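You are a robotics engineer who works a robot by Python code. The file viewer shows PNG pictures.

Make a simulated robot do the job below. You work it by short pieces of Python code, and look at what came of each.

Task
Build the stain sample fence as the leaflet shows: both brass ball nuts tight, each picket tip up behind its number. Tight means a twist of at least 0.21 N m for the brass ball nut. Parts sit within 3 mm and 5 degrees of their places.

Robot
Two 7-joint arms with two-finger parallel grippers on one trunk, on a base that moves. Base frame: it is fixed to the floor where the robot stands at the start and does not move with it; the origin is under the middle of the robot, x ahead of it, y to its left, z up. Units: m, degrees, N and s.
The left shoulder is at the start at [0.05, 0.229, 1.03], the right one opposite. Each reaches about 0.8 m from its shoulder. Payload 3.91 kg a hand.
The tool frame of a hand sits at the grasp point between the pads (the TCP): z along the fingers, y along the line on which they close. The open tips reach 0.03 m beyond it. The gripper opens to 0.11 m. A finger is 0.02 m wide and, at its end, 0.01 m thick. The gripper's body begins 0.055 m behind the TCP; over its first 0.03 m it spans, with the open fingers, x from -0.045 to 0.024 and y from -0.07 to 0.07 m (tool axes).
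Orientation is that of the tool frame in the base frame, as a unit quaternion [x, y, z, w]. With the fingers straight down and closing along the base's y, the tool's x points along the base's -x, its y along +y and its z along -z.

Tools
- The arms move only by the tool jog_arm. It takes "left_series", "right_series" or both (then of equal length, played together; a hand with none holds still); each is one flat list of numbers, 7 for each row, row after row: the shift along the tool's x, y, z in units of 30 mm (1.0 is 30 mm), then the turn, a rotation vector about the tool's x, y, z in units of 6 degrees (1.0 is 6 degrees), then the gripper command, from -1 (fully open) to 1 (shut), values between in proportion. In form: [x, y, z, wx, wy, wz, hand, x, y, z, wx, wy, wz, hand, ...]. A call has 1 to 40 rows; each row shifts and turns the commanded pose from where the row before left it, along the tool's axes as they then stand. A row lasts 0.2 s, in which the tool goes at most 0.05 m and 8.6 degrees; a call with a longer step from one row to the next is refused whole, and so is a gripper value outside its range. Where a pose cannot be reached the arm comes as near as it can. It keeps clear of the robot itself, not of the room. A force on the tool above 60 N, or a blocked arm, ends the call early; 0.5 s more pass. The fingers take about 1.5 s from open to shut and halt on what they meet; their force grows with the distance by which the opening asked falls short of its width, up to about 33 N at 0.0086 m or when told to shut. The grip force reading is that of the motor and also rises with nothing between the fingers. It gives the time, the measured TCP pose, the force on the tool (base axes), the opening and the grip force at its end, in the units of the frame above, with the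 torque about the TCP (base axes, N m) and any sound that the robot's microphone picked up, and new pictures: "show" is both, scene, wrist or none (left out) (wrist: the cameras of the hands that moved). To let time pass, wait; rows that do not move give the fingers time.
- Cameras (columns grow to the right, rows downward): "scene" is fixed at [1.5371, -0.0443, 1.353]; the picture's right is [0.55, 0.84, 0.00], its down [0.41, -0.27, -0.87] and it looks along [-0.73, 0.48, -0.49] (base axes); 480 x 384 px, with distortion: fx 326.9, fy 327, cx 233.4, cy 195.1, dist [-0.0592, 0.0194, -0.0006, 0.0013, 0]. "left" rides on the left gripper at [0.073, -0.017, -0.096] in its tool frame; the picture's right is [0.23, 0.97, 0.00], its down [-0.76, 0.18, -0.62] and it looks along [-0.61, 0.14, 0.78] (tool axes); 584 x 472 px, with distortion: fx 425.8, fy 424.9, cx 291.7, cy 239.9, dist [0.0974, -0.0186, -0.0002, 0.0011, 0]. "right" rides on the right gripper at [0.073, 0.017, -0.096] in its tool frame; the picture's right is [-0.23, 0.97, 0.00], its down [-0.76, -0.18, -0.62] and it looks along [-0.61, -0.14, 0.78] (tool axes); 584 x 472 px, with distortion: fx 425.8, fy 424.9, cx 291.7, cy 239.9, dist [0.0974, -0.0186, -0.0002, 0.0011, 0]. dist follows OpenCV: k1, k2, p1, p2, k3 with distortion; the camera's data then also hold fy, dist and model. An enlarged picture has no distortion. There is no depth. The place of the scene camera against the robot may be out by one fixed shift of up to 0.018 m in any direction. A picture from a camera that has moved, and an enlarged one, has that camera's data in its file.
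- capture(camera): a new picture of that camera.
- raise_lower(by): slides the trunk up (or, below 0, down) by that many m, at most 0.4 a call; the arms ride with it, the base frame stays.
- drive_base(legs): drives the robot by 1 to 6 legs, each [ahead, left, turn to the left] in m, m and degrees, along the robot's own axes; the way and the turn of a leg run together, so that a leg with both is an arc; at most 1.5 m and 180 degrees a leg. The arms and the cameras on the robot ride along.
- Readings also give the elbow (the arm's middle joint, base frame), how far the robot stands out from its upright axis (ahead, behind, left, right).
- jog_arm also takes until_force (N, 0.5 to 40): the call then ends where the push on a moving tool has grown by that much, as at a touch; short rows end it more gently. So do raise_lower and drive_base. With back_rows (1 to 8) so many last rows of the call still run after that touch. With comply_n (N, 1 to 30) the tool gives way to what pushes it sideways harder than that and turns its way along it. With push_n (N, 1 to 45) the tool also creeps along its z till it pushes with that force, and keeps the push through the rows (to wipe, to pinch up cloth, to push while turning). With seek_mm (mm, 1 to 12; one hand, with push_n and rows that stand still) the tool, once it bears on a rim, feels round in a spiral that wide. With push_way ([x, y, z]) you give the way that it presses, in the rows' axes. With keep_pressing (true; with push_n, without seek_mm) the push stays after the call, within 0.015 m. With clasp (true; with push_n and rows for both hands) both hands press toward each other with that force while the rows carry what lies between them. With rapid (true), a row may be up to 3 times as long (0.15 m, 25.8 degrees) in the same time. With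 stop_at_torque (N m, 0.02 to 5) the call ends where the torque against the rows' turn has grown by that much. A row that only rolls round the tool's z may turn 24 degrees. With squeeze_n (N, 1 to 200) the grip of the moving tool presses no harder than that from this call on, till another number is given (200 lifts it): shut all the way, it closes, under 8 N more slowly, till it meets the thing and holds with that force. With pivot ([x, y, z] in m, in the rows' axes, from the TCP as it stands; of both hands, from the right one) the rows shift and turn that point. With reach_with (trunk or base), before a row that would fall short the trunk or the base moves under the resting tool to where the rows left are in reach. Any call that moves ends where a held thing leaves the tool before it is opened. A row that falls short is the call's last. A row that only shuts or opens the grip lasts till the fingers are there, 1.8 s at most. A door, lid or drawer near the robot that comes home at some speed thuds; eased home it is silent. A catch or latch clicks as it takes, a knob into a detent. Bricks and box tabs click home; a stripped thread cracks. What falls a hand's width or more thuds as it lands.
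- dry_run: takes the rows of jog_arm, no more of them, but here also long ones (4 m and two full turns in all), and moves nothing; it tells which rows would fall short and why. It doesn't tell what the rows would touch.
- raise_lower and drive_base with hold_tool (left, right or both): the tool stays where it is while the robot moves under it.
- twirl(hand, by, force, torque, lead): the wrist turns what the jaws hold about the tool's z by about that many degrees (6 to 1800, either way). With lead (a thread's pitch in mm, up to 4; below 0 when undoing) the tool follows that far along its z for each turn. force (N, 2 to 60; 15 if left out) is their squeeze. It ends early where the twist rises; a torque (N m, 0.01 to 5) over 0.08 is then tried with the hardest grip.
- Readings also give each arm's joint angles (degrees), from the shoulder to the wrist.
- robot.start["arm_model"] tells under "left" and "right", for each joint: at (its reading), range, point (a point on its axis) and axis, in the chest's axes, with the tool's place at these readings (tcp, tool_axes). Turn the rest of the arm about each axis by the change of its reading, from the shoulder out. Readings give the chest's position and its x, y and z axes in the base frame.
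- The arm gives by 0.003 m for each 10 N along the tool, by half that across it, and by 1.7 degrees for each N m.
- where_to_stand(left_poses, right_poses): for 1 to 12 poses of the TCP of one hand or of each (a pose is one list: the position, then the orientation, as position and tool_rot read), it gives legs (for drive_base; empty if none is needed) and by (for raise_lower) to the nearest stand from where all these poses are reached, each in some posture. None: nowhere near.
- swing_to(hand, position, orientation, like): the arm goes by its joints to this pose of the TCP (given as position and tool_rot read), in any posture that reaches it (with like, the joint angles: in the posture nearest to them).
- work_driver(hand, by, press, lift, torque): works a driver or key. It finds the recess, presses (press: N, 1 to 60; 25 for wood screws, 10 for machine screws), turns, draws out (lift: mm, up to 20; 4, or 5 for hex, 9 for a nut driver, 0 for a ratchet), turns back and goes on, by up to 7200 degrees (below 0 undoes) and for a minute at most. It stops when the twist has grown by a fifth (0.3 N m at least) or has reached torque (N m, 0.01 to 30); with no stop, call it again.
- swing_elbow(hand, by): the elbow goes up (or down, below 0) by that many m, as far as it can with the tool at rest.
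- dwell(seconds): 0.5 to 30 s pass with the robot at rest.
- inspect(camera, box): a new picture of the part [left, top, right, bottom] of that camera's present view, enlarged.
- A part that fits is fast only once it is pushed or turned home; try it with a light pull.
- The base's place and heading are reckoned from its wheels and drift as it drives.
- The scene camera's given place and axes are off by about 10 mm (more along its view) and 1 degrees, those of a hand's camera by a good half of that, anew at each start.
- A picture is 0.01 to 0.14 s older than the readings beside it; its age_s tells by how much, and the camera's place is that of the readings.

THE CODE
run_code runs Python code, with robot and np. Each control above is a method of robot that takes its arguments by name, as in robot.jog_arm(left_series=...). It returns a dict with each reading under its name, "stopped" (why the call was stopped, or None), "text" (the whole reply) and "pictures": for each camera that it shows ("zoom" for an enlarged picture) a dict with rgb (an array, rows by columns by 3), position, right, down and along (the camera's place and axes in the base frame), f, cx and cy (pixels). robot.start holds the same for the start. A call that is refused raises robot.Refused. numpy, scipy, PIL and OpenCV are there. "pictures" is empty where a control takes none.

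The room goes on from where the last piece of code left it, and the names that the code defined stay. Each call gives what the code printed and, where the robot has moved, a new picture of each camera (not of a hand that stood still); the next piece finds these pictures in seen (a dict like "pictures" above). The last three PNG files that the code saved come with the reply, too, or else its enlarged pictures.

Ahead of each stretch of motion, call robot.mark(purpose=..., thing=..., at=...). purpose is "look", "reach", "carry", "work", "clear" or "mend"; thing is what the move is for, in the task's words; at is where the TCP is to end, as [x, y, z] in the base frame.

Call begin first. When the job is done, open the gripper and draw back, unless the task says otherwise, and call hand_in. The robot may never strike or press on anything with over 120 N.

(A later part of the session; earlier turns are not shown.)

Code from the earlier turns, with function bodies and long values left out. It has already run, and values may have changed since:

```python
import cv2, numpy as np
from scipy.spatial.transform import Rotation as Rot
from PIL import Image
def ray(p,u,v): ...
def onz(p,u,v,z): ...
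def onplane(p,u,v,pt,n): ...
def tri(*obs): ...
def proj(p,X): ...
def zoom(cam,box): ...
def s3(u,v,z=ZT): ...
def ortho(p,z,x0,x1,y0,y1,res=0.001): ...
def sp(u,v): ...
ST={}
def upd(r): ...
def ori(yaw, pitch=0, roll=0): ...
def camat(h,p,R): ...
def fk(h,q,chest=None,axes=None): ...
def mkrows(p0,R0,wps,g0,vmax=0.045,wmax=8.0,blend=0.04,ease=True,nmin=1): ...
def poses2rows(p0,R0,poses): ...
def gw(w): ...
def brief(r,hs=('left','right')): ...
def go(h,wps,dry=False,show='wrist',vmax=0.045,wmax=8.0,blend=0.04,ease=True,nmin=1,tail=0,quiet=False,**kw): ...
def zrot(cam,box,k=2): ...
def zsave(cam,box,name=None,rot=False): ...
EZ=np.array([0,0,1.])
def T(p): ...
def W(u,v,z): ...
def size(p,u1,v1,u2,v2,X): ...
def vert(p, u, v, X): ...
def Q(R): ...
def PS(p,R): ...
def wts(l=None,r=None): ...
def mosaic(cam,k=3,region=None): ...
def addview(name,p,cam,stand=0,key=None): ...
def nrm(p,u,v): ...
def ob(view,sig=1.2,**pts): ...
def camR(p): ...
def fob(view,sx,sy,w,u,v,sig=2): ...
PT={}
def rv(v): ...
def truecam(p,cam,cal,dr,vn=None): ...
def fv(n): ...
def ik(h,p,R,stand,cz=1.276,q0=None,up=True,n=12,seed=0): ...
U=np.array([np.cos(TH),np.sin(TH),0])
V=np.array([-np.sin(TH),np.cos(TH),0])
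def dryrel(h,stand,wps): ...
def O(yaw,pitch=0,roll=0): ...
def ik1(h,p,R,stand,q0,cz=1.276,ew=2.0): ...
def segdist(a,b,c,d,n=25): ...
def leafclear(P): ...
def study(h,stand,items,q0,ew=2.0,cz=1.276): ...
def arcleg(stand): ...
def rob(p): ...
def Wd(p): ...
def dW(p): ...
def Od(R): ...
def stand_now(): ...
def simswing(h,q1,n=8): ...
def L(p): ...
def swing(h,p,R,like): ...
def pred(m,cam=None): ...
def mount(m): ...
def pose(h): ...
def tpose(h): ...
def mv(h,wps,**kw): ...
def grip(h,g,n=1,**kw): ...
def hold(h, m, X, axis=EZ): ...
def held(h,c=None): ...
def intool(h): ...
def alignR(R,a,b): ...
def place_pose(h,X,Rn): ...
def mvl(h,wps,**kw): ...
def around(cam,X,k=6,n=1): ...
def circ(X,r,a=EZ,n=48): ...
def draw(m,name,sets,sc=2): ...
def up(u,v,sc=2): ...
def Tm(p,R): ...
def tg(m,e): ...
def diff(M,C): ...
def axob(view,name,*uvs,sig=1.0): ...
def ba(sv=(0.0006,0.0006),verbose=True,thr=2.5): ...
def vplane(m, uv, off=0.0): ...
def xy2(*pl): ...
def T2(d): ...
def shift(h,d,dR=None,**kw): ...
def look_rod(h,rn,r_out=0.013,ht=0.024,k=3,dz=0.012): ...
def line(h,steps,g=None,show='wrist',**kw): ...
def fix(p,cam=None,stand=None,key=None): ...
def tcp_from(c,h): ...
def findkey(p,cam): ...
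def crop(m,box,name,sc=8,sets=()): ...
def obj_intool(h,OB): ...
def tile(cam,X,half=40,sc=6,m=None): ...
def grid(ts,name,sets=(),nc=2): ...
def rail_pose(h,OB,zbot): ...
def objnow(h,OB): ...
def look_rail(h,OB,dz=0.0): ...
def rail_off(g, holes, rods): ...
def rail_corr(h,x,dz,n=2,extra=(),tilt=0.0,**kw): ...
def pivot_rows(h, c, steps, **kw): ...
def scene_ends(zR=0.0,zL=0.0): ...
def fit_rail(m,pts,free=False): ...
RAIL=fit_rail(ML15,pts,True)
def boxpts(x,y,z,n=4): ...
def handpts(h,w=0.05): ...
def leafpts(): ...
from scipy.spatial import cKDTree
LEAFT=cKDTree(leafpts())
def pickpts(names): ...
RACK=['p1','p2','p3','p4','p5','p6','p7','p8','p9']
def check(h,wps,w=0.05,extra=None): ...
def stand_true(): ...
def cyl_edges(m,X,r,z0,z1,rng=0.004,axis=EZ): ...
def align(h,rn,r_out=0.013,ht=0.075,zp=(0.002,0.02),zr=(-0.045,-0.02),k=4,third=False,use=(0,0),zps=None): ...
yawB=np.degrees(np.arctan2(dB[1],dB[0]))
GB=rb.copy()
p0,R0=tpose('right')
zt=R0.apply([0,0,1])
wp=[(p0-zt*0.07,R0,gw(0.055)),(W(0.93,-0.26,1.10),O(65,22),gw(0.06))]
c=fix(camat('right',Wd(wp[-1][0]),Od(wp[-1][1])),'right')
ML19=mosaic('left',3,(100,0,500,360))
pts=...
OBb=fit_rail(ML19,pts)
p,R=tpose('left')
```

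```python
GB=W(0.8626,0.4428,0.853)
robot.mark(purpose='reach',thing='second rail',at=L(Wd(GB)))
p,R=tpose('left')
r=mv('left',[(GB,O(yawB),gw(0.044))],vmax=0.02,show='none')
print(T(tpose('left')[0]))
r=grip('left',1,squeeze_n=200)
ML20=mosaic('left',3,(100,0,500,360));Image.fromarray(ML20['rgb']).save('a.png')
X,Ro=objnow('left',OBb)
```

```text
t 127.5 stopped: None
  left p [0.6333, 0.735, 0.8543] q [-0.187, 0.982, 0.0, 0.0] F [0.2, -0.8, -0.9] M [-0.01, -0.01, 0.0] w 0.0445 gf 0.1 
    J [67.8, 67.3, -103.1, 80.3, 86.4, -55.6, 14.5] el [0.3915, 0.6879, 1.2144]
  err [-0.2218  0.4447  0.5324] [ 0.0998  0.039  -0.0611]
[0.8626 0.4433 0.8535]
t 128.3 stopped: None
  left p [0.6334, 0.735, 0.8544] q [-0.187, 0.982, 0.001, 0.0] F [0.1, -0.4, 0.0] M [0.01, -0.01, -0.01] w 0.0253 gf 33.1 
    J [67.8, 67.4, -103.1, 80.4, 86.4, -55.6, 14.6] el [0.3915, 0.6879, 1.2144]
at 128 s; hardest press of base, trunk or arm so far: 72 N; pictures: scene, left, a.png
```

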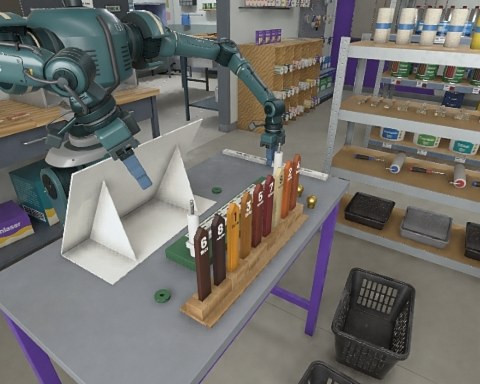

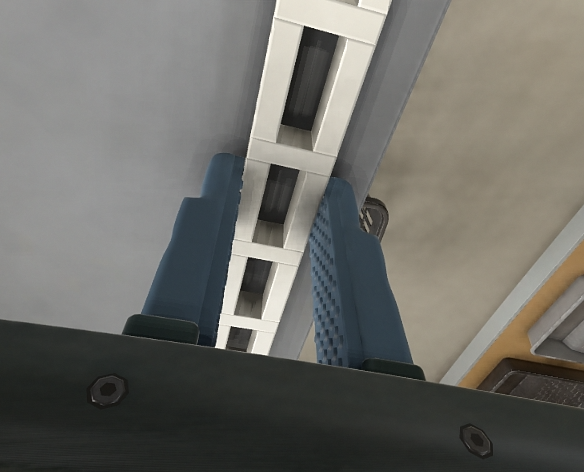

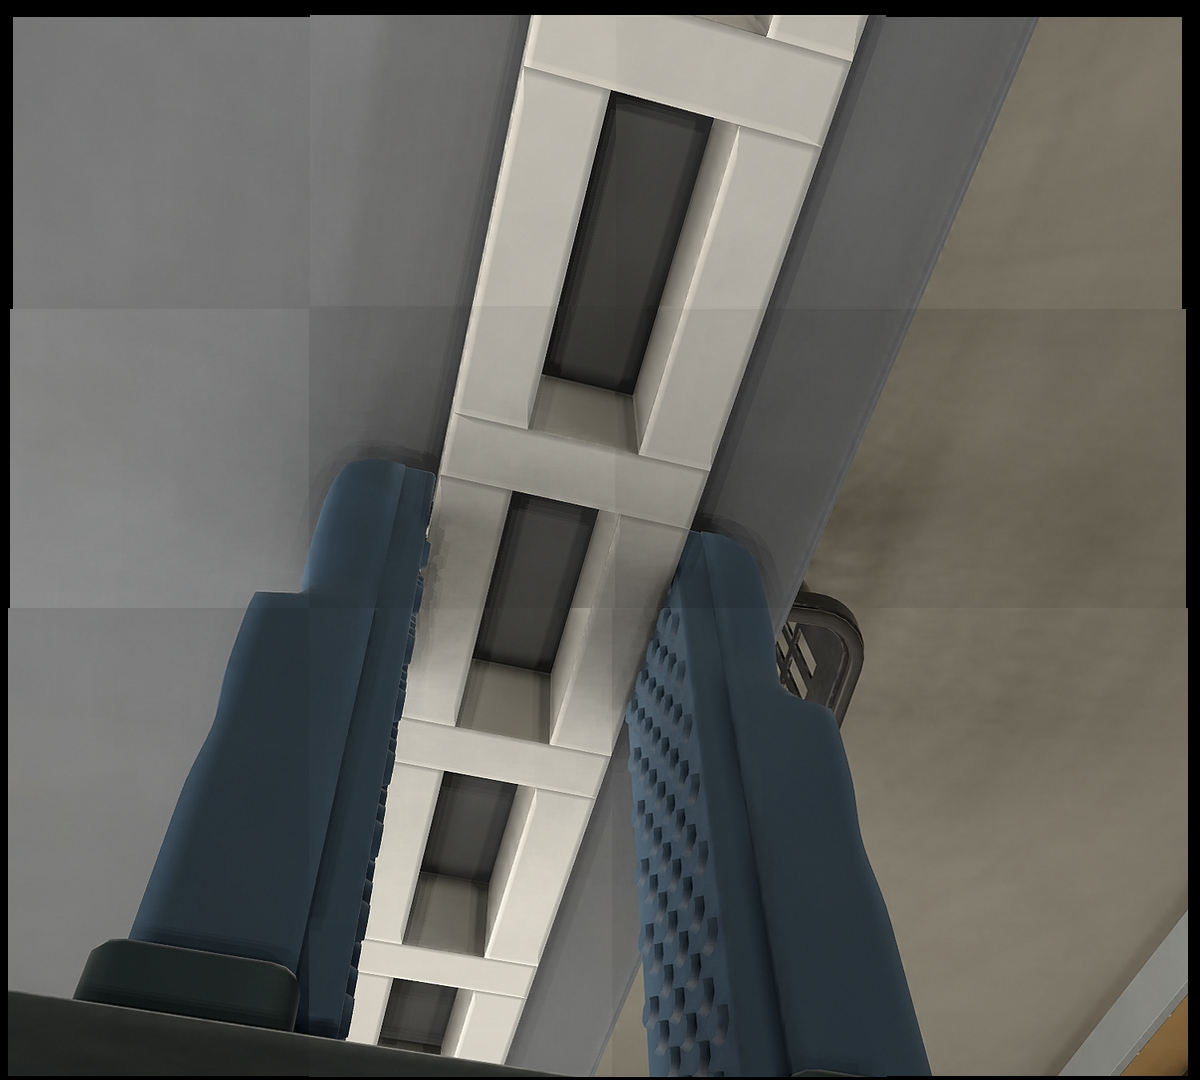

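```python
pts=[((-1,-1,-1),(611,90)),((-1,-1,1),(739,125)),((-1,1,-1),(527,428)),((-1,1,1),(640,455)),((0,-1,-1),(512,490)),((0,-1,1),(619,514)),((0,1,-1),(457,726)),((0,1,1),(551,744)),((1,-1,-1),(443,771)),((1,-1,1),(536,789)),((1,1,-1),(404,943)),((1,1,1),(486,957)),((2,-1,-1),(392,977)),((2,-1,1),(474,990))]
RB=fit_rail(ML20,pts)
x,Ro=obj_intool('left',RB);print(x,np.degrees((Ro*Rot.from_euler('y',180,degrees=True)).as_rotvec()))
pT,RT=rail_pose('left',RB,0.9955+0.007);print(T(pT),np.degrees((RT*O(-90).inv()).as_rotvec()))
p,R=tpose('left')
wps=[(p+EZ*0.12,R),(W(0.885,0.41,1.075),O(-5)),(W(0.95,0.20,1.09),O(-48)),(pT+EZ*0.045,RT),(pT,RT)]
check('left',wps,0.026)
mv('left',wps,dry=True,vmax=0.04,wmax=6)
# rail sweep clearance
rows,poses=mkrows(p,R,wps,1,0.01,1.5,0.04)
loc=boxpts((-0.226,0.226),(-0.013,0.013),(-0.014,0));pr,Rr=tpose('right');HR=cKDTree(pr+Rr.apply(handpts('right',0.06)));PK=cKDTree(pickpts(RACK))
rods=cKDTree(np.vstack([PT[n]-EZ*z for n in('rodLt','rodRt') for z in np.arange(0,0.1,0.005)]))
res=[]
for pp,RR,_ in poses:
    P=pp+RR.apply(x+Ro.apply(loc));res.append([LEAFT.query(P)[0].min(),PK.query(P)[0].min(),HR.query(P)[0].min(),rods.query(P)[0].min()])
print(np.array(res).min(0),np.array(res)[::4].round(3))
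```

```text
rail [0.8633 0.4433 0.8346] rel yaw, roll, pitch [0.0637 0.0242 0.0118] [11.2316] rms 0.937499228151574 in tool [-0.0005  0.      0.0191]
[-0.0005  0.      0.0191] [ 0.0916  0.0395 -0.0637]
[0.9804 0.0451 1.0356] [-0.0017 -0.0998 -0.2045]
{'hand_leaf': 0.093, 'arm_leaf': 0.135, 'hand_rack': 0.073, 'table': 0.013, 'err': 0.001, 'reach': 0.515} q [ 87.  17. -93.  73.  88. -85. -34.] el [0.795 0.281 1.251]
23 rows; every row is in reach
[0.1469 0.0295 0.0807 0.0179] [[0.349 0.28  0.696 0.191]
 [0.351 0.279 0.683 0.182]
 [0.349 0.279 0.673 0.181]
 [0.342 0.274 0.661 0.176]
 [0.333 0.258 0.644 0.164]
 [0.321 0.239 0.626 0.148]
 [0.305 0.207 0.602 0.129]
 [0.286 0.159 0.568 0.1  ]
 [0.265 0.109 0.526 0.072]
 [0.243 0.063 0.479 0.055]
 [0.221 0.031 0.433 0.056]
 [0.203 0.031 0.388 0.071]
 [0.188 0.031 0.343 0.097]
 [0.174 0.031 0.3   0.093]
 [0.164 0.031 0.26  0.084]
 [0.156 0.031 0.223 0.08 ]
 [0.151 0.035 0.188 0.083]
 [0.148 0.045 0.154 0.087]
 [0.148 0.06  0.124 0.064]
 [0.152 0.076 0.096 0.052]
 [0.147 0.09  0.081 0.04 ]
 [0.158 0.089 0.093 0.019]]
at 128 s; hardest press of base, trunk or arm so far: 72 N; pictures: scene
```

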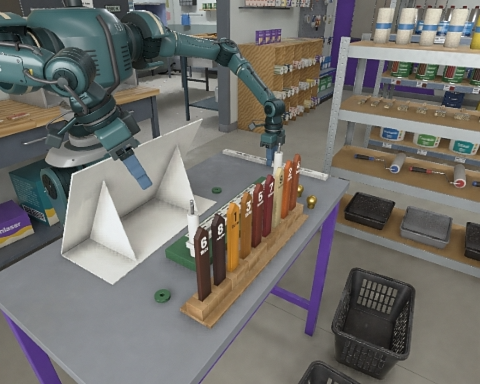

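```python
pE,_=rail_pose('left',RB,0.9625)
robot.mark(purpose='carry',thing='second rail',at=L(Wd(pE)))
wps=[(p+EZ*0.12,R),(W(0.885,0.41,1.08),O(-5)),(W(0.95,0.20,1.098),O(-48)),(pT+EZ*0.05,RT),(pT,RT)]
r=mvl('left',wps,vmax=0.04,wmax=6,show='none')
g=look_rail('left',RB)
```

```text
t 133.4 stopped: None
  left p [0.8915, 0.4116, 1.0352] q [0.561, 0.828, -0.001, 0.002] F [-0.4, 1.0, -0.2] M [0.0, 0.01, 0.03] w 0.0253 gf 33.3 
    J [85.7, 17.1, -92.8, 72.5, 87.4, -84.7, -34.7] el [0.6341, 0.562, 1.2546]
  err [ 1.1575  1.7385 -0.1877] [-0.1909 -0.0527  0.0406]
model R [ 1.9  0.5 21. ] L [ 1.6  1.7 19.6]
at 133 s; hardest press of base, trunk or arm so far: 72 N; pictures: scene, left, a.png
```

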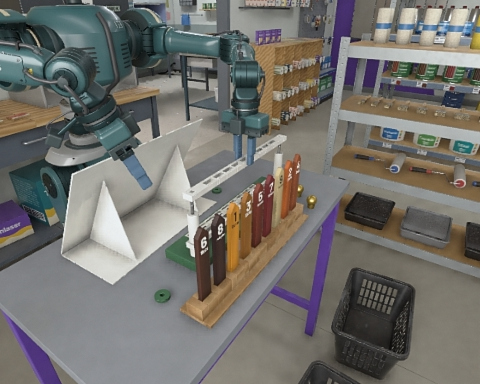

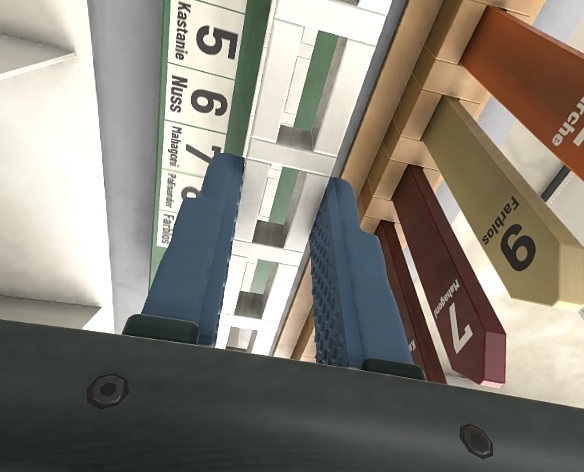

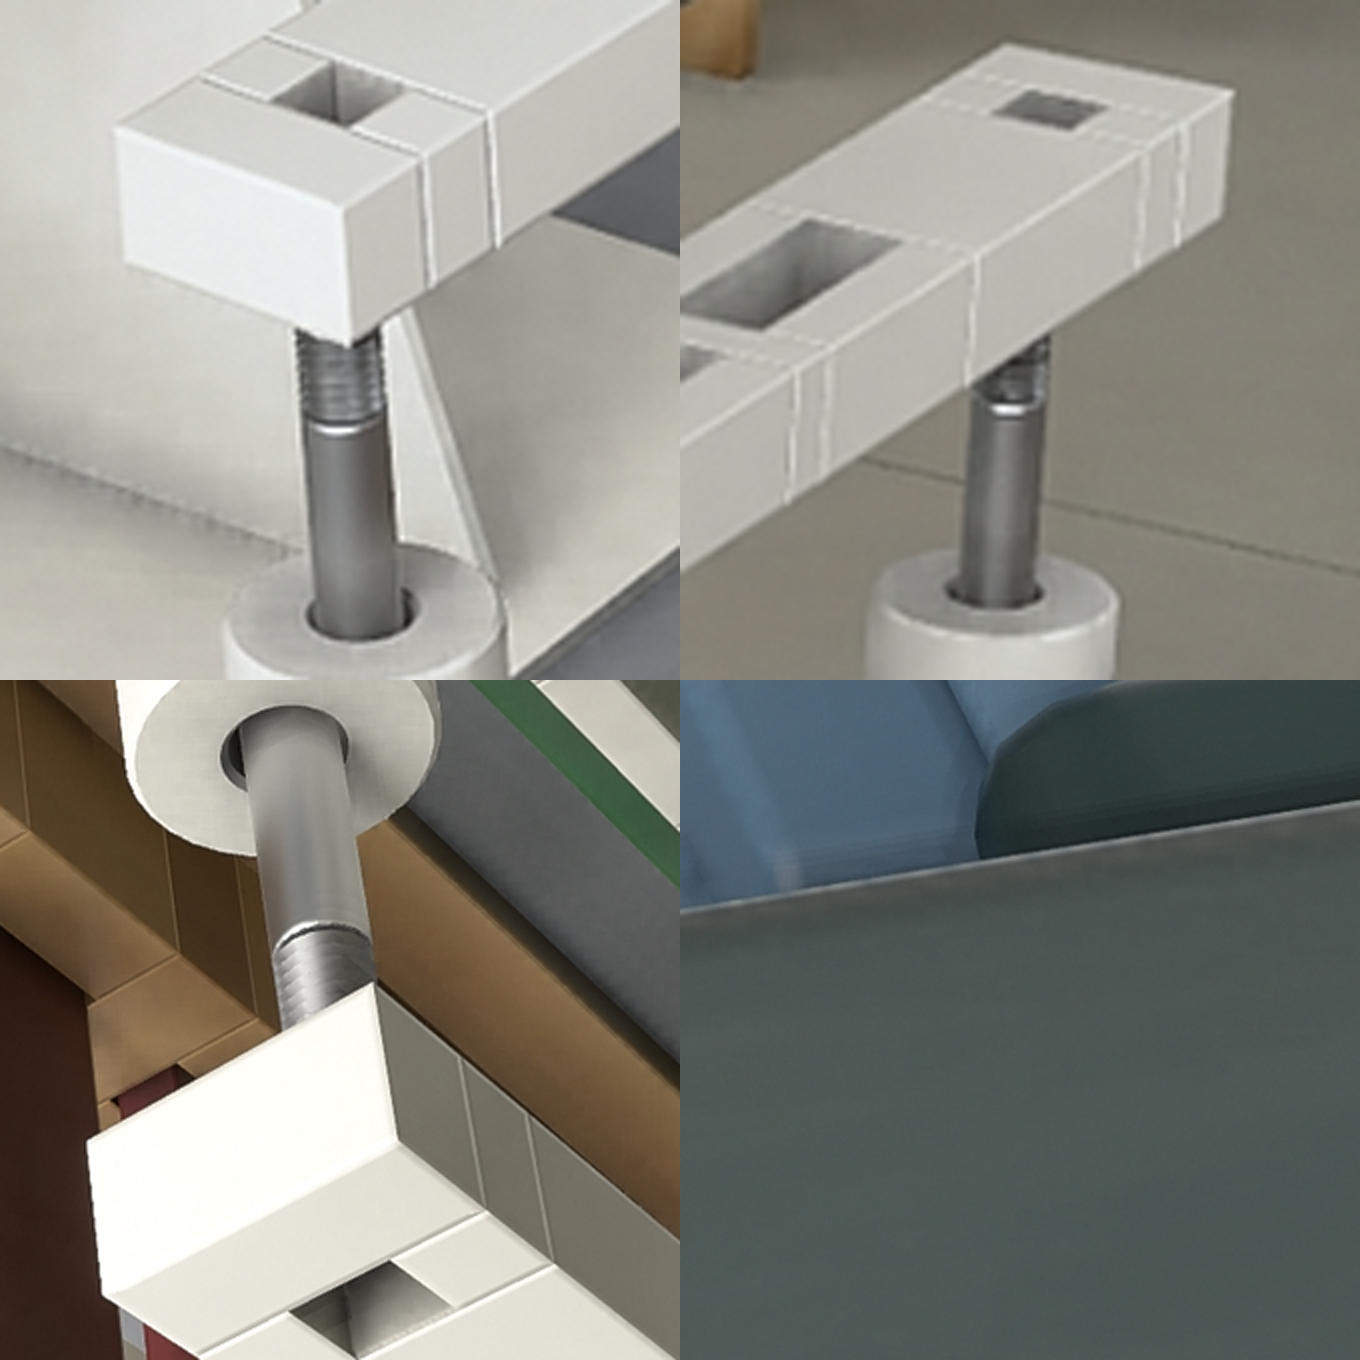

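```python
def rod_px(q,rn,off=(0,0),zr=(-0.030,-0.016)):
    q=dict(q);q['cx']-=off[0];q['cy']-=off[1]
    n,e=cyl_edges(q,PT[rn],0.004,*zr);d=(e[0][0]+e[1][0])/2;print('   rod edges',[(round(a*1000,2),int(b)) for a,b in e])
    return [tuple(proj(fix(q),PT[rn]+n*d+EZ*z)[0]+off) for z in zr]
rods=[rod_px(g[0],'rodRt'),rod_px(g[1],'rodLt',(680,0)),rod_px(g[2],'rodRt',(0,680),(-0.026,-0.014)),None]
print(rods)
x=rail_off(g,[(338,94),(1051.5,109.5),(372,1309),None],rods)
x=rail_off(g,[(338,94),(1051.5,109.5),(372,1309),None],[[(347.5,450),(355.5,580)],[(1006,430),(998.5,560)],[(300,800),(318.5,920)],None])
```

```text
rod edges [(np.float64(0.3), 26), (np.float64(0.25), 31)]
   rod edges [(np.float64(-0.1), 9), (np.float64(-0.2), 12)]
   rod edges [(np.float64(-1.45), 27), (np.float64(-1.4), 22)]
[[(np.float64(356.4540026884612), np.float64(581.6160939334629)), (np.float64(346.6744201613018), np.float64(451.9198625552035))], [(np.float64(996.9198322918965), np.float64(567.0422455731948)), (np.float64(1005.8993418535233), np.float64(441.3457682802775))], [(np.float64(299.94678077609376), np.float64(808.5301343093324)), (np.float64(316.7523114618932), np.float64(922.7762705153112))], None]
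  view 0 lateral [1.61 1.61] [0.74 0.67]
  view 1 lateral [2.22 2.22] [0.91 0.42]
  view 2 lateral [-0.11 -0.11] [-0.87  0.5 ]
uR,uL,v (mm) [0.92 1.8  1.38] res [-0. -0. -0.]
rodRt top above tip 20.9
rodLt top above tip 20.0
  view 0 lateral [1.52 1.68] [0.74 0.67]
  view 1 lateral [2.29 2.1 ] [0.91 0.42]
  view 2 lateral [-0.22 -0.28] [-0.87  0.5 ]
uR,uL,v (mm) [1.02 1.83 1.27] res [0. 0. 0.]
rodRt top above tip 21.0
rodLt top above tip 20.0
at 133 s; hardest press of base, trunk or arm so far: 72 N; pictures: none, as the robot has not moved
```

```python
r=rail_corr('left',np.array([0.00095,0.0018,0.00155]),-0.003,n=2,tilt=0.007)
g=look_rail('left',RB)
```

```text
t 134.3 stopped: None
  left p [0.891, 0.4116, 1.0335] q [0.56, 0.829, -0.001, 0.002] F [-0.1, 0.2, -0.5] M [0.0, -0.02, 0.0] w 0.0253 gf 32.8 
    J [85.5, 17.0, -92.8, 72.6, 87.2, -84.6, -34.3] el [0.6311, 0.5589, 1.2527]
  moved [-1.2 -1.9 -2.8]
model R [ 1.1 -1.4 18.5] L [-0.  -0.2 16.5]
at 134 s; hardest press of base, trunk or arm so far: 72 N; pictures: scene, a.png
```

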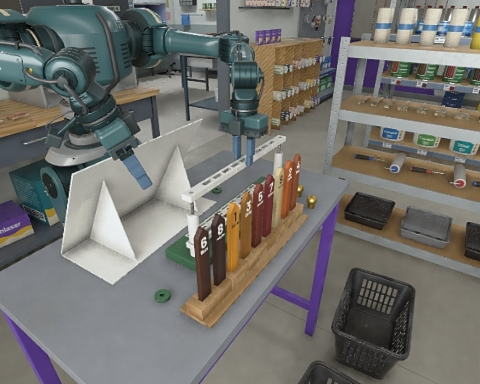

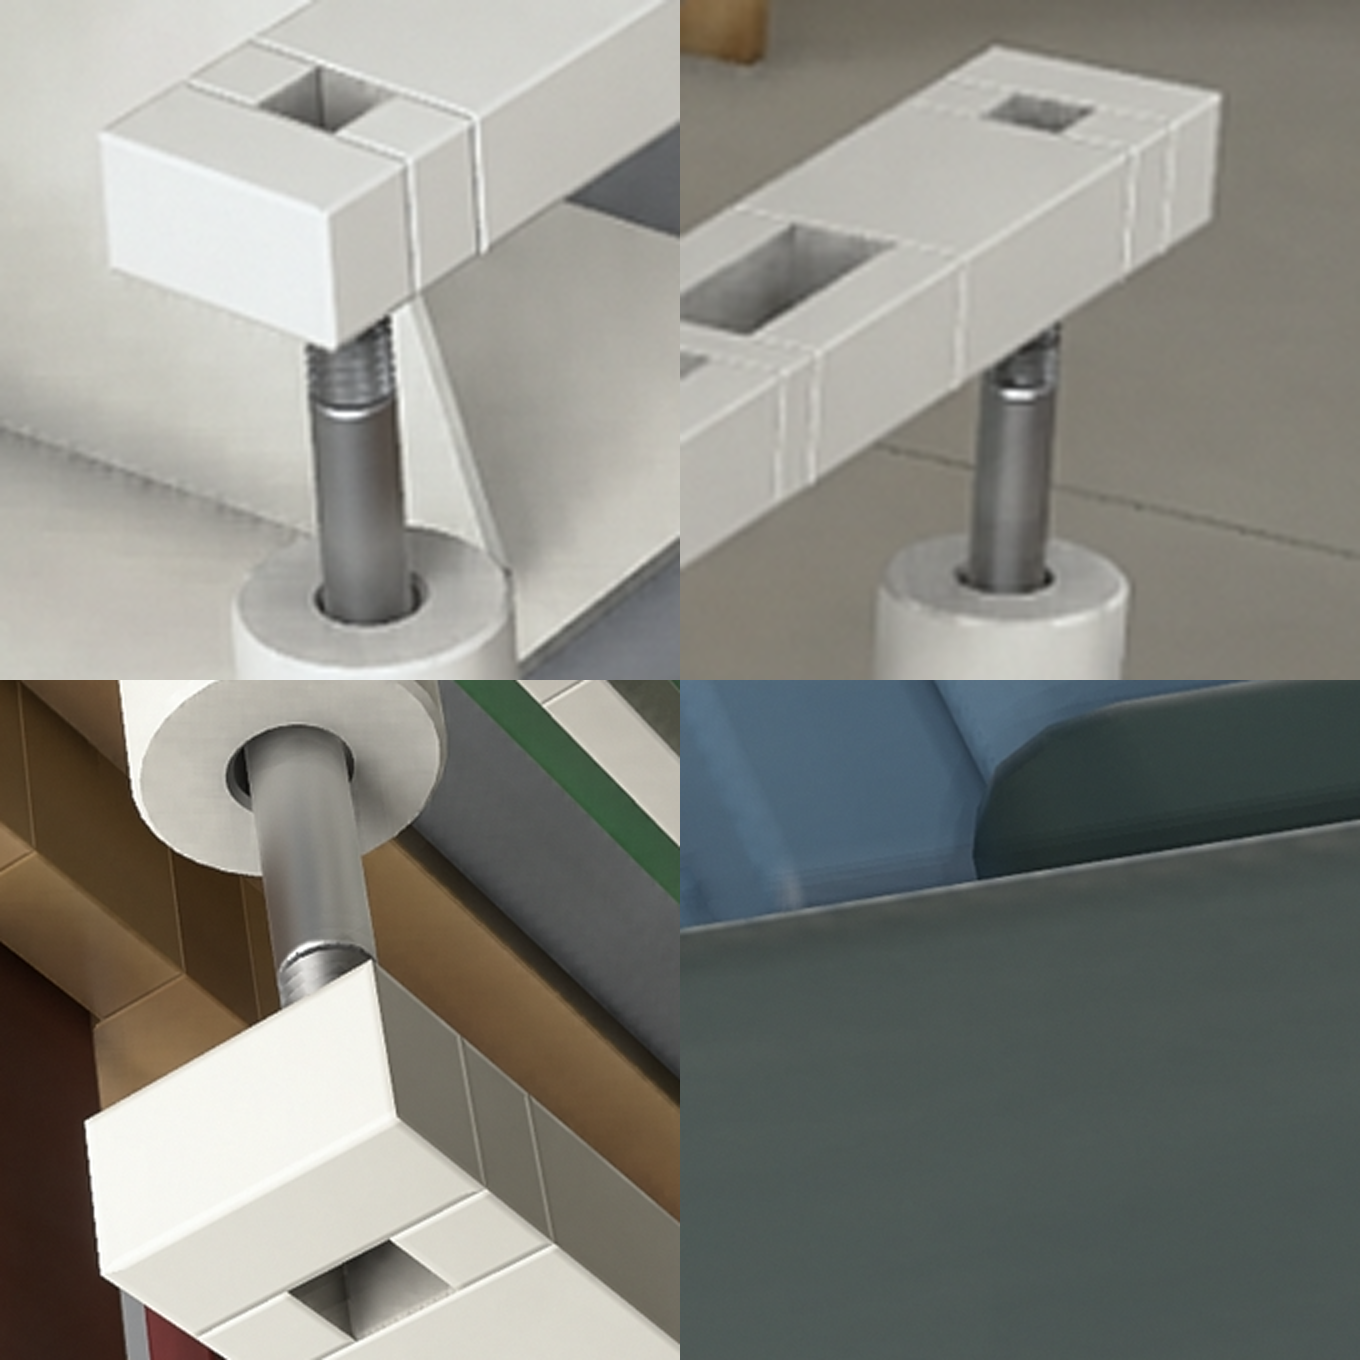

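```python
def rods_all(g): return [rod_px(g[0],'rodRt'),rod_px(g[1],'rodLt',(680,0)),rod_px(g[2],'rodRt',(0,680),(-0.026,-0.014)),None]
x=rail_off(g,[(324,100),(1038,113),(373.5,1288.5),None],rods_all(g))
```

```text
rod edges [(np.float64(0.3), 25), (np.float64(0.25), 24)]
   rod edges [(np.float64(-0.1), 9), (np.float64(-0.15), 12)]
   rod edges [(np.float64(-1.5), 24), (np.float64(-1.45), 21)]
  view 0 lateral [-0.5 -0.5] [0.74 0.67]
  view 1 lateral [-0.05 -0.05] [0.91 0.42]
  view 2 lateral [0.01 0.01] [-0.87  0.5 ]
uR,uL,v (mm) [-0.27  0.15 -0.45] res [ 0.  0. -0.]
rodRt top above tip 19.2
rodLt top above tip 18.3
at 134 s; hardest press of base, trunk or arm so far: 72 N; pictures: none, as the robot has not moved
```

```python
r=rail_corr('left',np.array([-0.0002,0.0001,0.0]),-0.004,n=1,extra=(-0.004,-0.004),tilt=0.006,until_force=3)
g=look_rail('left',RB)
```

```text
t 135.3 stopped: None
  left p [0.8911, 0.4101, 1.0208] q [0.559, 0.829, 0.004, -0.002] F [1.8, 0.9, -0.1] M [0.01, -0.05, -0.03] w 0.0253 gf 32.9 
    J [84.4, 16.6, -93.5, 72.5, 85.9, -83.7, -33.9] el [0.6316, 0.5572, 1.2456]
  moved [ -1.6   0.2 -12.6]
model R [-0.3 -1.   3.1] L [-1.7  0.3  6.7]
at 135 s; hardest press of base, trunk or arm so far: 72 N; pictures: scene, left, a.png
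```

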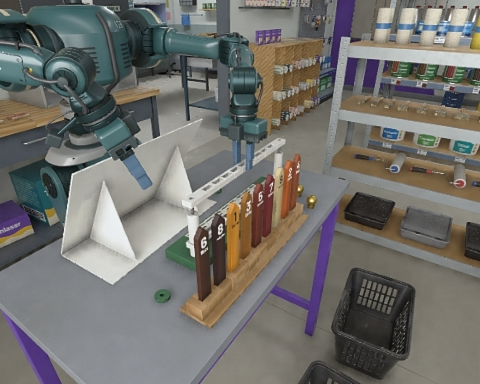

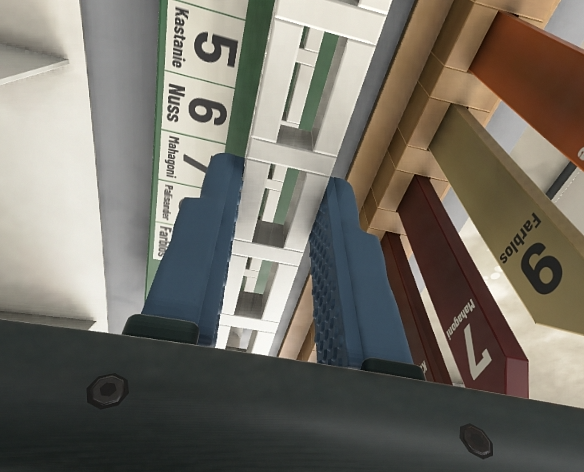

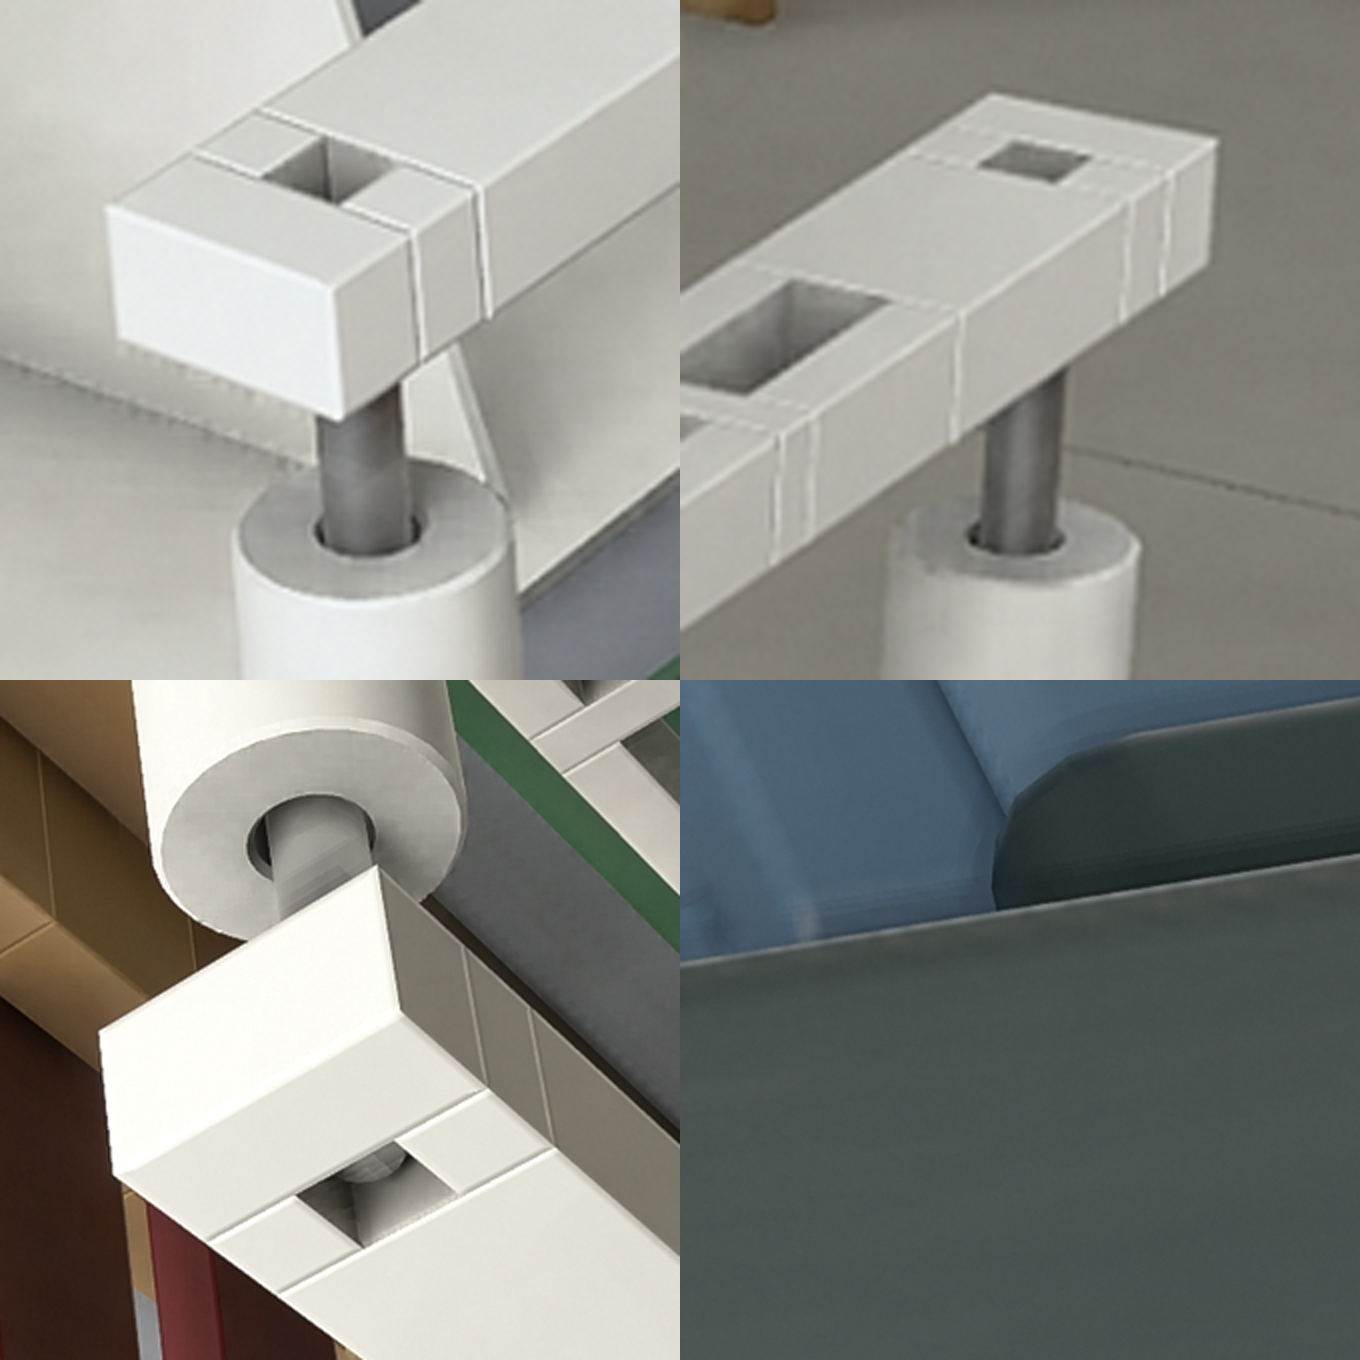

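```python
def rod_at(q,rn,d,off=(0,0),zr=(-0.030,-0.016)):
    q=dict(q);q['cx']-=off[0];q['cy']-=off[1];f=fix(q);dd=PT[rn]-f['position'];n=np.array([dd[1],-dd[0],0]);n/=np.linalg.norm(n);n*=np.sign(n@f['right'])
    return [tuple(proj(f,PT[rn]+n*d+EZ*z)[0]+off) for z in zr]
rods=[rod_px(g[0],'rodRt',(0,0),(-0.031,-0.022)),rod_px(g[1],'rodLt',(680,0),(-0.031,-0.02)),rod_px(g[2],'rodRt',(0,680),(-0.031,-0.027)),None]
x=rail_off(g,[(328,171),(1035,162),(379.4,1195.5),None],rods)
x=rail_off(g,[(328,171),(1035,162),(379.4,1195.5),None],[rod_at(g[0],'rodRt',0.000275),rod_at(g[1],'rodLt',-0.000135,(680,0)),rod_at(g[2],'rodRt',-0.00145,(0,680)),None])
print(T(np.array(ST['left_wrist_force'])),T(np.array(ST['left_moment'])))
```

```text
rod edges [(np.float64(0.3), 19), (np.float64(0.35), 14)]
   rod edges [(np.float64(-0.0), 11), (np.float64(-0.15), 12)]
   rod edges [(np.float64(0.25), 13), (np.float64(0.55), 33)]
  view 0 lateral [-1.14 -1.14] [0.74 0.67]
  view 1 lateral [-0.84 -0.84] [0.91 0.42]
  view 2 lateral [0.43 0.43] [-0.87  0.49]
uR,uL,v (mm) [-0.89 -0.6  -0.71] res [ 0.  0. -0.]
rodRt top above tip 4.7
rodLt top above tip 8.8
  view 0 lateral [-1.09 -1.09] [0.74 0.67]
  view 1 lateral [-0.78 -0.78] [0.91 0.42]
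  view 2 lateral [2.28 2.28] [-0.87  0.49]
uR,uL,v (mm) [-2.17 -1.23  0.78] res [0. 0. 0.]
rodRt top above tip 3.6
rodLt top above tip 8.2
[ 2.0071  0.1462 -0.1   ] [-0.0098 -0.05   -0.03  ]
at 135 s; hardest press of base, trunk or arm so far: 72 N; pictures: none, as the robot has not moved
```

```python
r=rail_corr('left',np.array([-0.00105,-0.00095,-0.0006]),0.0,n=1)
g=look_rail('left',RB);print(T(np.array(ST['left_wrist_force'])),T(np.array(ST['left_moment'])))
```

```text
t 135.7 stopped: None
  left p [0.8913, 0.4105, 1.0213] q [0.56, 0.829, 0.003, -0.004] F [0.4, -0.1, -0.9] M [0.0, 0.0, -0.04] w 0.0253 gf 33.6 
    J [84.4, 16.5, -93.5, 72.1, 86.0, -83.9, -34.3] el [0.6345, 0.5599, 1.2449]
  moved [1.4 0.6 0.8]
model R [ 1.  -0.4  4.1] L [-0.3  0.9  7.4]
[ 0.3317 -0.2449 -0.9   ] [ 0.    0.   -0.04]
at 136 s; hardest press of base, trunk or arm so far: 72 N; pictures: scene, a.png
```

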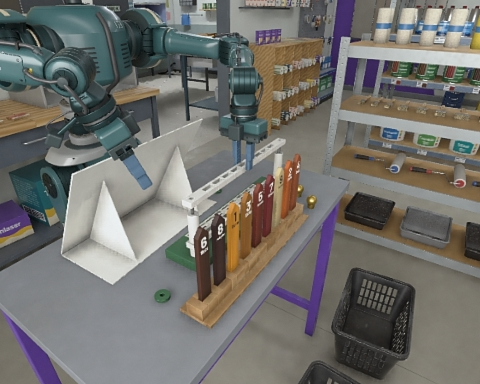

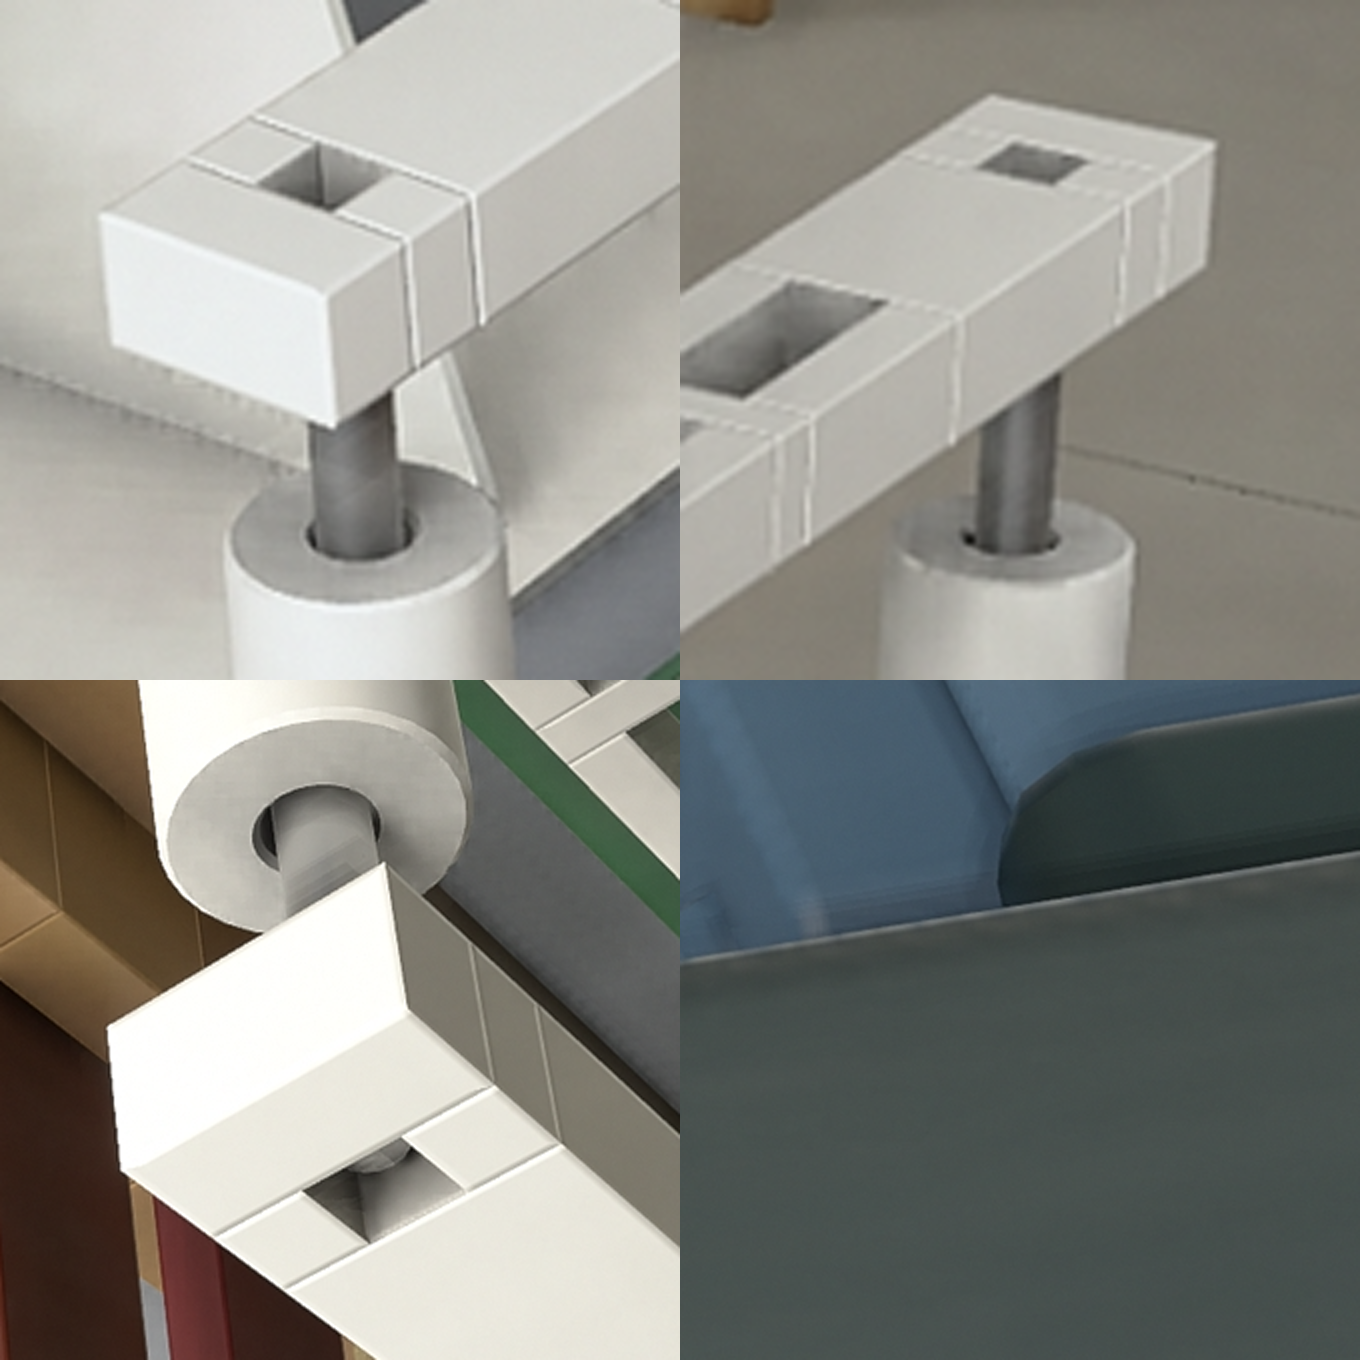

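```python
def rods_low(g): return [rod_px(g[0],'rodRt',(0,0),(-0.031,-0.022)),rod_px(g[1],'rodLt',(680,0),(-0.031,-0.02)),rod_px(g[2],'rodRt',(0,680),(-0.031,-0.027)),None]
rods=rods_low(g);print(rods)
x=rail_off(g,[(322,177),(1033,163.5),(385.2,1191),None],rods)
```

```text
rod edges [(np.float64(0.3), 19), (np.float64(0.3), 15)]
   rod edges [(np.float64(-0.05), 10), (np.float64(-0.15), 13)]
   rod edges [(np.float64(0.3), 14), (np.float64(0.25), 22)]
[[(np.float64(357.8182606717879), np.float64(509.96236702223564)), (np.float64(351.563532606071), np.float64(426.98985501780095))], [(np.float64(1012.7630356489824), np.float64(522.4810821004799)), (np.float64(1019.8038433176723), np.float64(423.9589180078733))], [(np.float64(325.8180948165405), np.float64(847.3459225713143)), (np.float64(331.3523607381858), np.float64(884.4325396391067))], None]
  view 0 lateral [-0.95 -0.95] [0.74 0.67]
  view 1 lateral [-0.55 -0.55] [0.91 0.42]
  view 2 lateral [0.61 0.61] [-0.87  0.49]
uR,uL,v (mm) [-0.92 -0.42 -0.4 ] res [ 0.  0. -0.]
rodRt top above tip 4.4
rodLt top above tip 8.6
at 136 s; hardest press of base, trunk or arm so far: 72 N; pictures: none, as the robot has not moved
```

```python
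r=rail_corr('left',np.array([-0.00075,-0.0004,-0.0003]),-0.0008,n=1,extra=(-0.0012,-0.0015))
g=look_rail('left',RB);print(T(np.array(ST['left_wrist_force'])),T(np.array(ST['left_moment'])))
```

```text
t 136.5 stopped: None
  left p [0.8919, 0.412, 1.0179] q [0.559, 0.829, 0.002, 0.0] F [-0.7, -0.9, -0.6] M [-0.1, -0.04, 0.01] w 0.0253 gf 32.6 
    J [84.0, 16.6, -93.4, 71.8, 85.9, -83.4, -34.6] el [0.6315, 0.5566, 1.2433]
  moved [ 0.4  0.8 -2.1]
model R [1.6 0.4 3. ] L [-0.1  1.6  4.4]
[-0.9901 -0.5653 -0.6   ] [-0.1077  0.0011  0.01  ]
at 136 s; hardest press of base, trunk or arm so far: 72 N; pictures: scene, left, a.png
```

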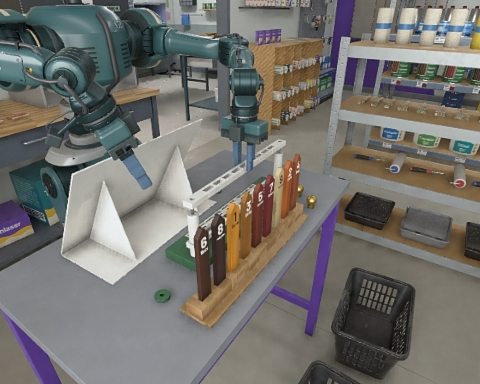

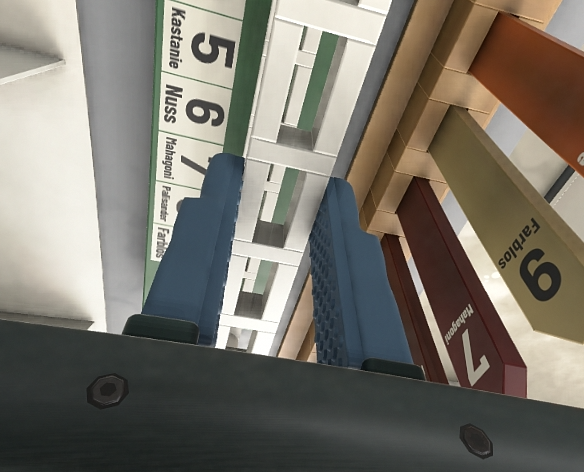

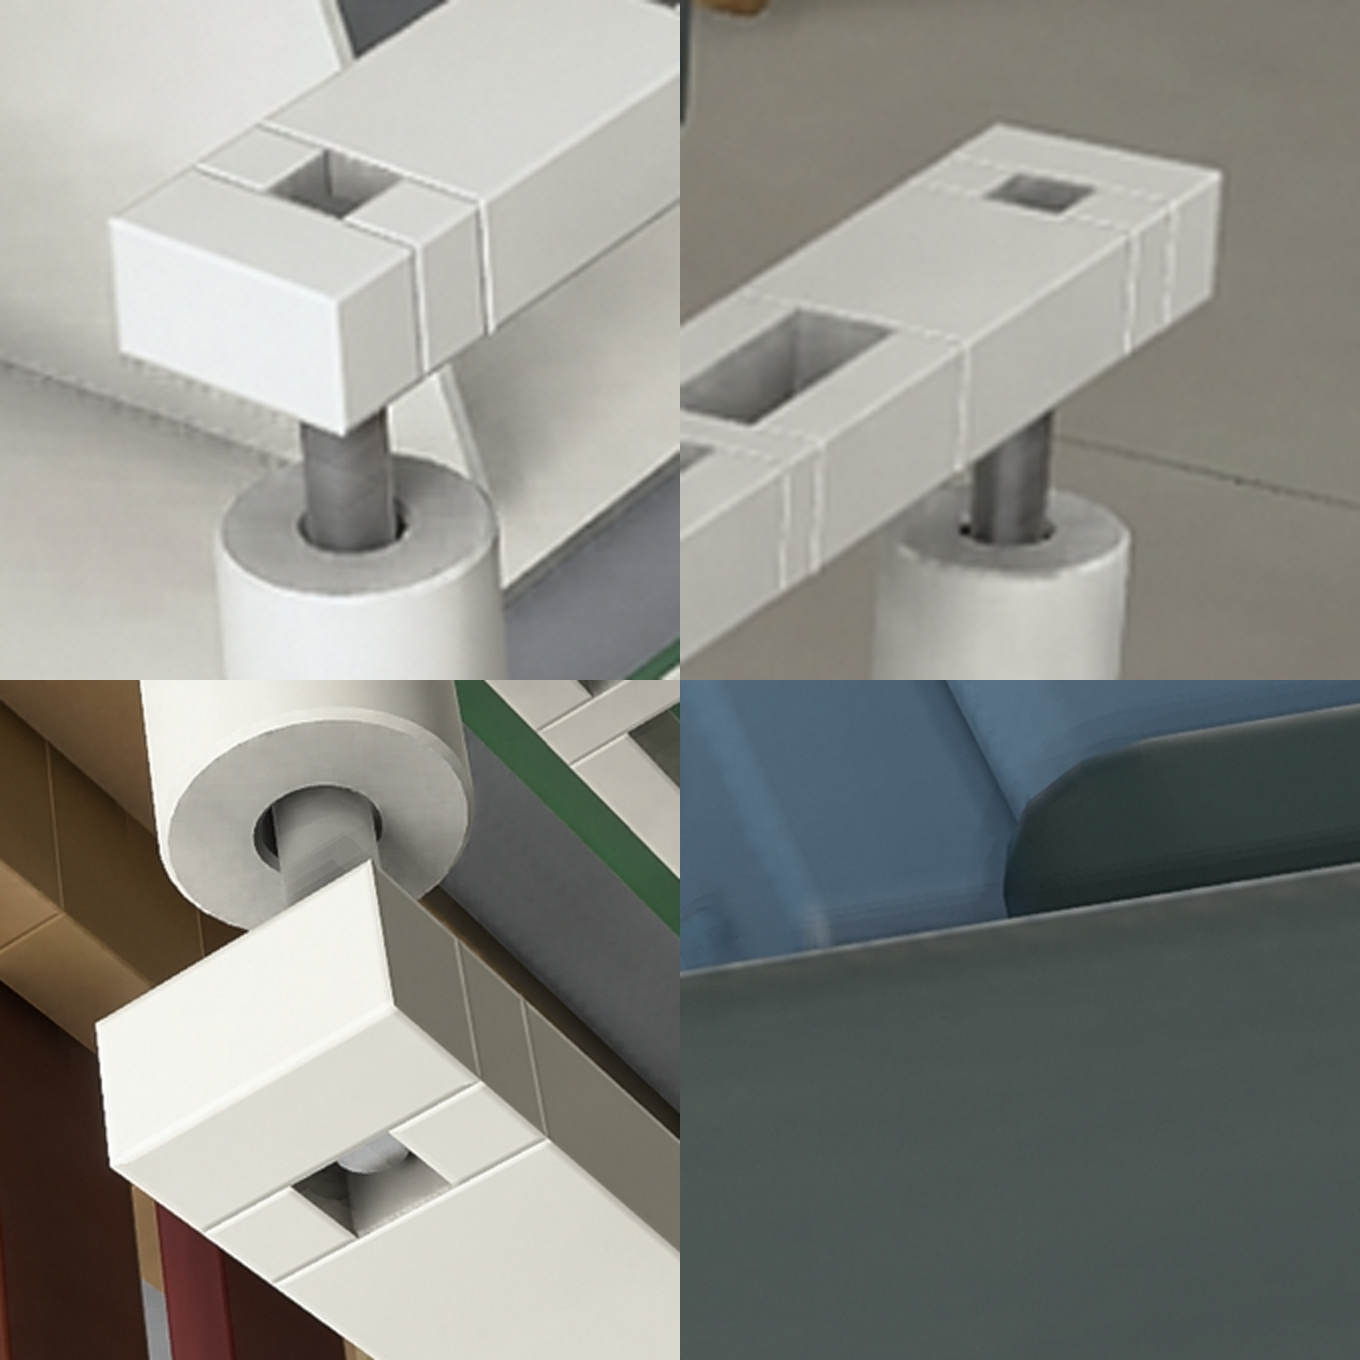

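```python
rods=[rod_at(g[0],'rodRt',0.0003),rod_at(g[1],'rodLt',-0.00012,(680,0)),rod_px(g[2],'rodRt',(0,680),(-0.031,-0.028)),None]
x=rail_off(g,[(334,185),(1040,193),(372,1185),None],rods)
```

```text
rod edges [(np.float64(0.3), 13), (np.float64(0.25), 23)]
  view 0 lateral [0.75 0.75] [0.74 0.67]
  view 1 lateral [0.98 0.98] [0.91 0.42]
  view 2 lateral [-0.44 -0.44] [-0.87  0.5 ]
uR,uL,v (mm) [0.7  0.92 0.34] res [ 0.  0. -0.]
rodRt top above tip 2.8
rodLt top above tip 4.3
at 136 s; hardest press of base, trunk or arm so far: 72 N; pictures: none, as the robot has not moved
```

```python
r=line('left',[-0.0003*U-0.00008*V-0.0007*EZ]*4+[-0.001*EZ],until_force=6,show='none')
g=look_rail('left',RB);print(T(np.array(ST['left_wrist_force'])),T(np.array(ST['left_moment'])))
```

```text
t 138.2 stopped: stopped in row 5 (left hand): the force on the tool changed by as much as was asked; the commanded pose now lies on the row's line, as far along as the tool got
  left p [0.8905, 0.412, 1.0177] q [0.559, 0.829, 0.004, -0.002] F [-0.4, 0.6, -1.7] M [-0.02, 0.01, -0.03] w 0.0253 gf 32.8 
    J [83.9, 16.4, -93.5, 71.6, 85.7, -83.6, -34.5] el [0.6347, 0.5542, 1.2423]
  moved [-0.7 -0.9 -1.3] asked [-1.2 -0.3 -3.8] at [0.9805 0.0452 1.0175]
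model R [ 0.8 -0.4  0.5] L [-0.7  0.9  4.2]
[-0.1412  0.7072 -1.7   ] [-0.0147  0.0169 -0.03  ]
at 138 s; hardest press of base, trunk or arm so far: 72 N; pictures: scene, a.png
```

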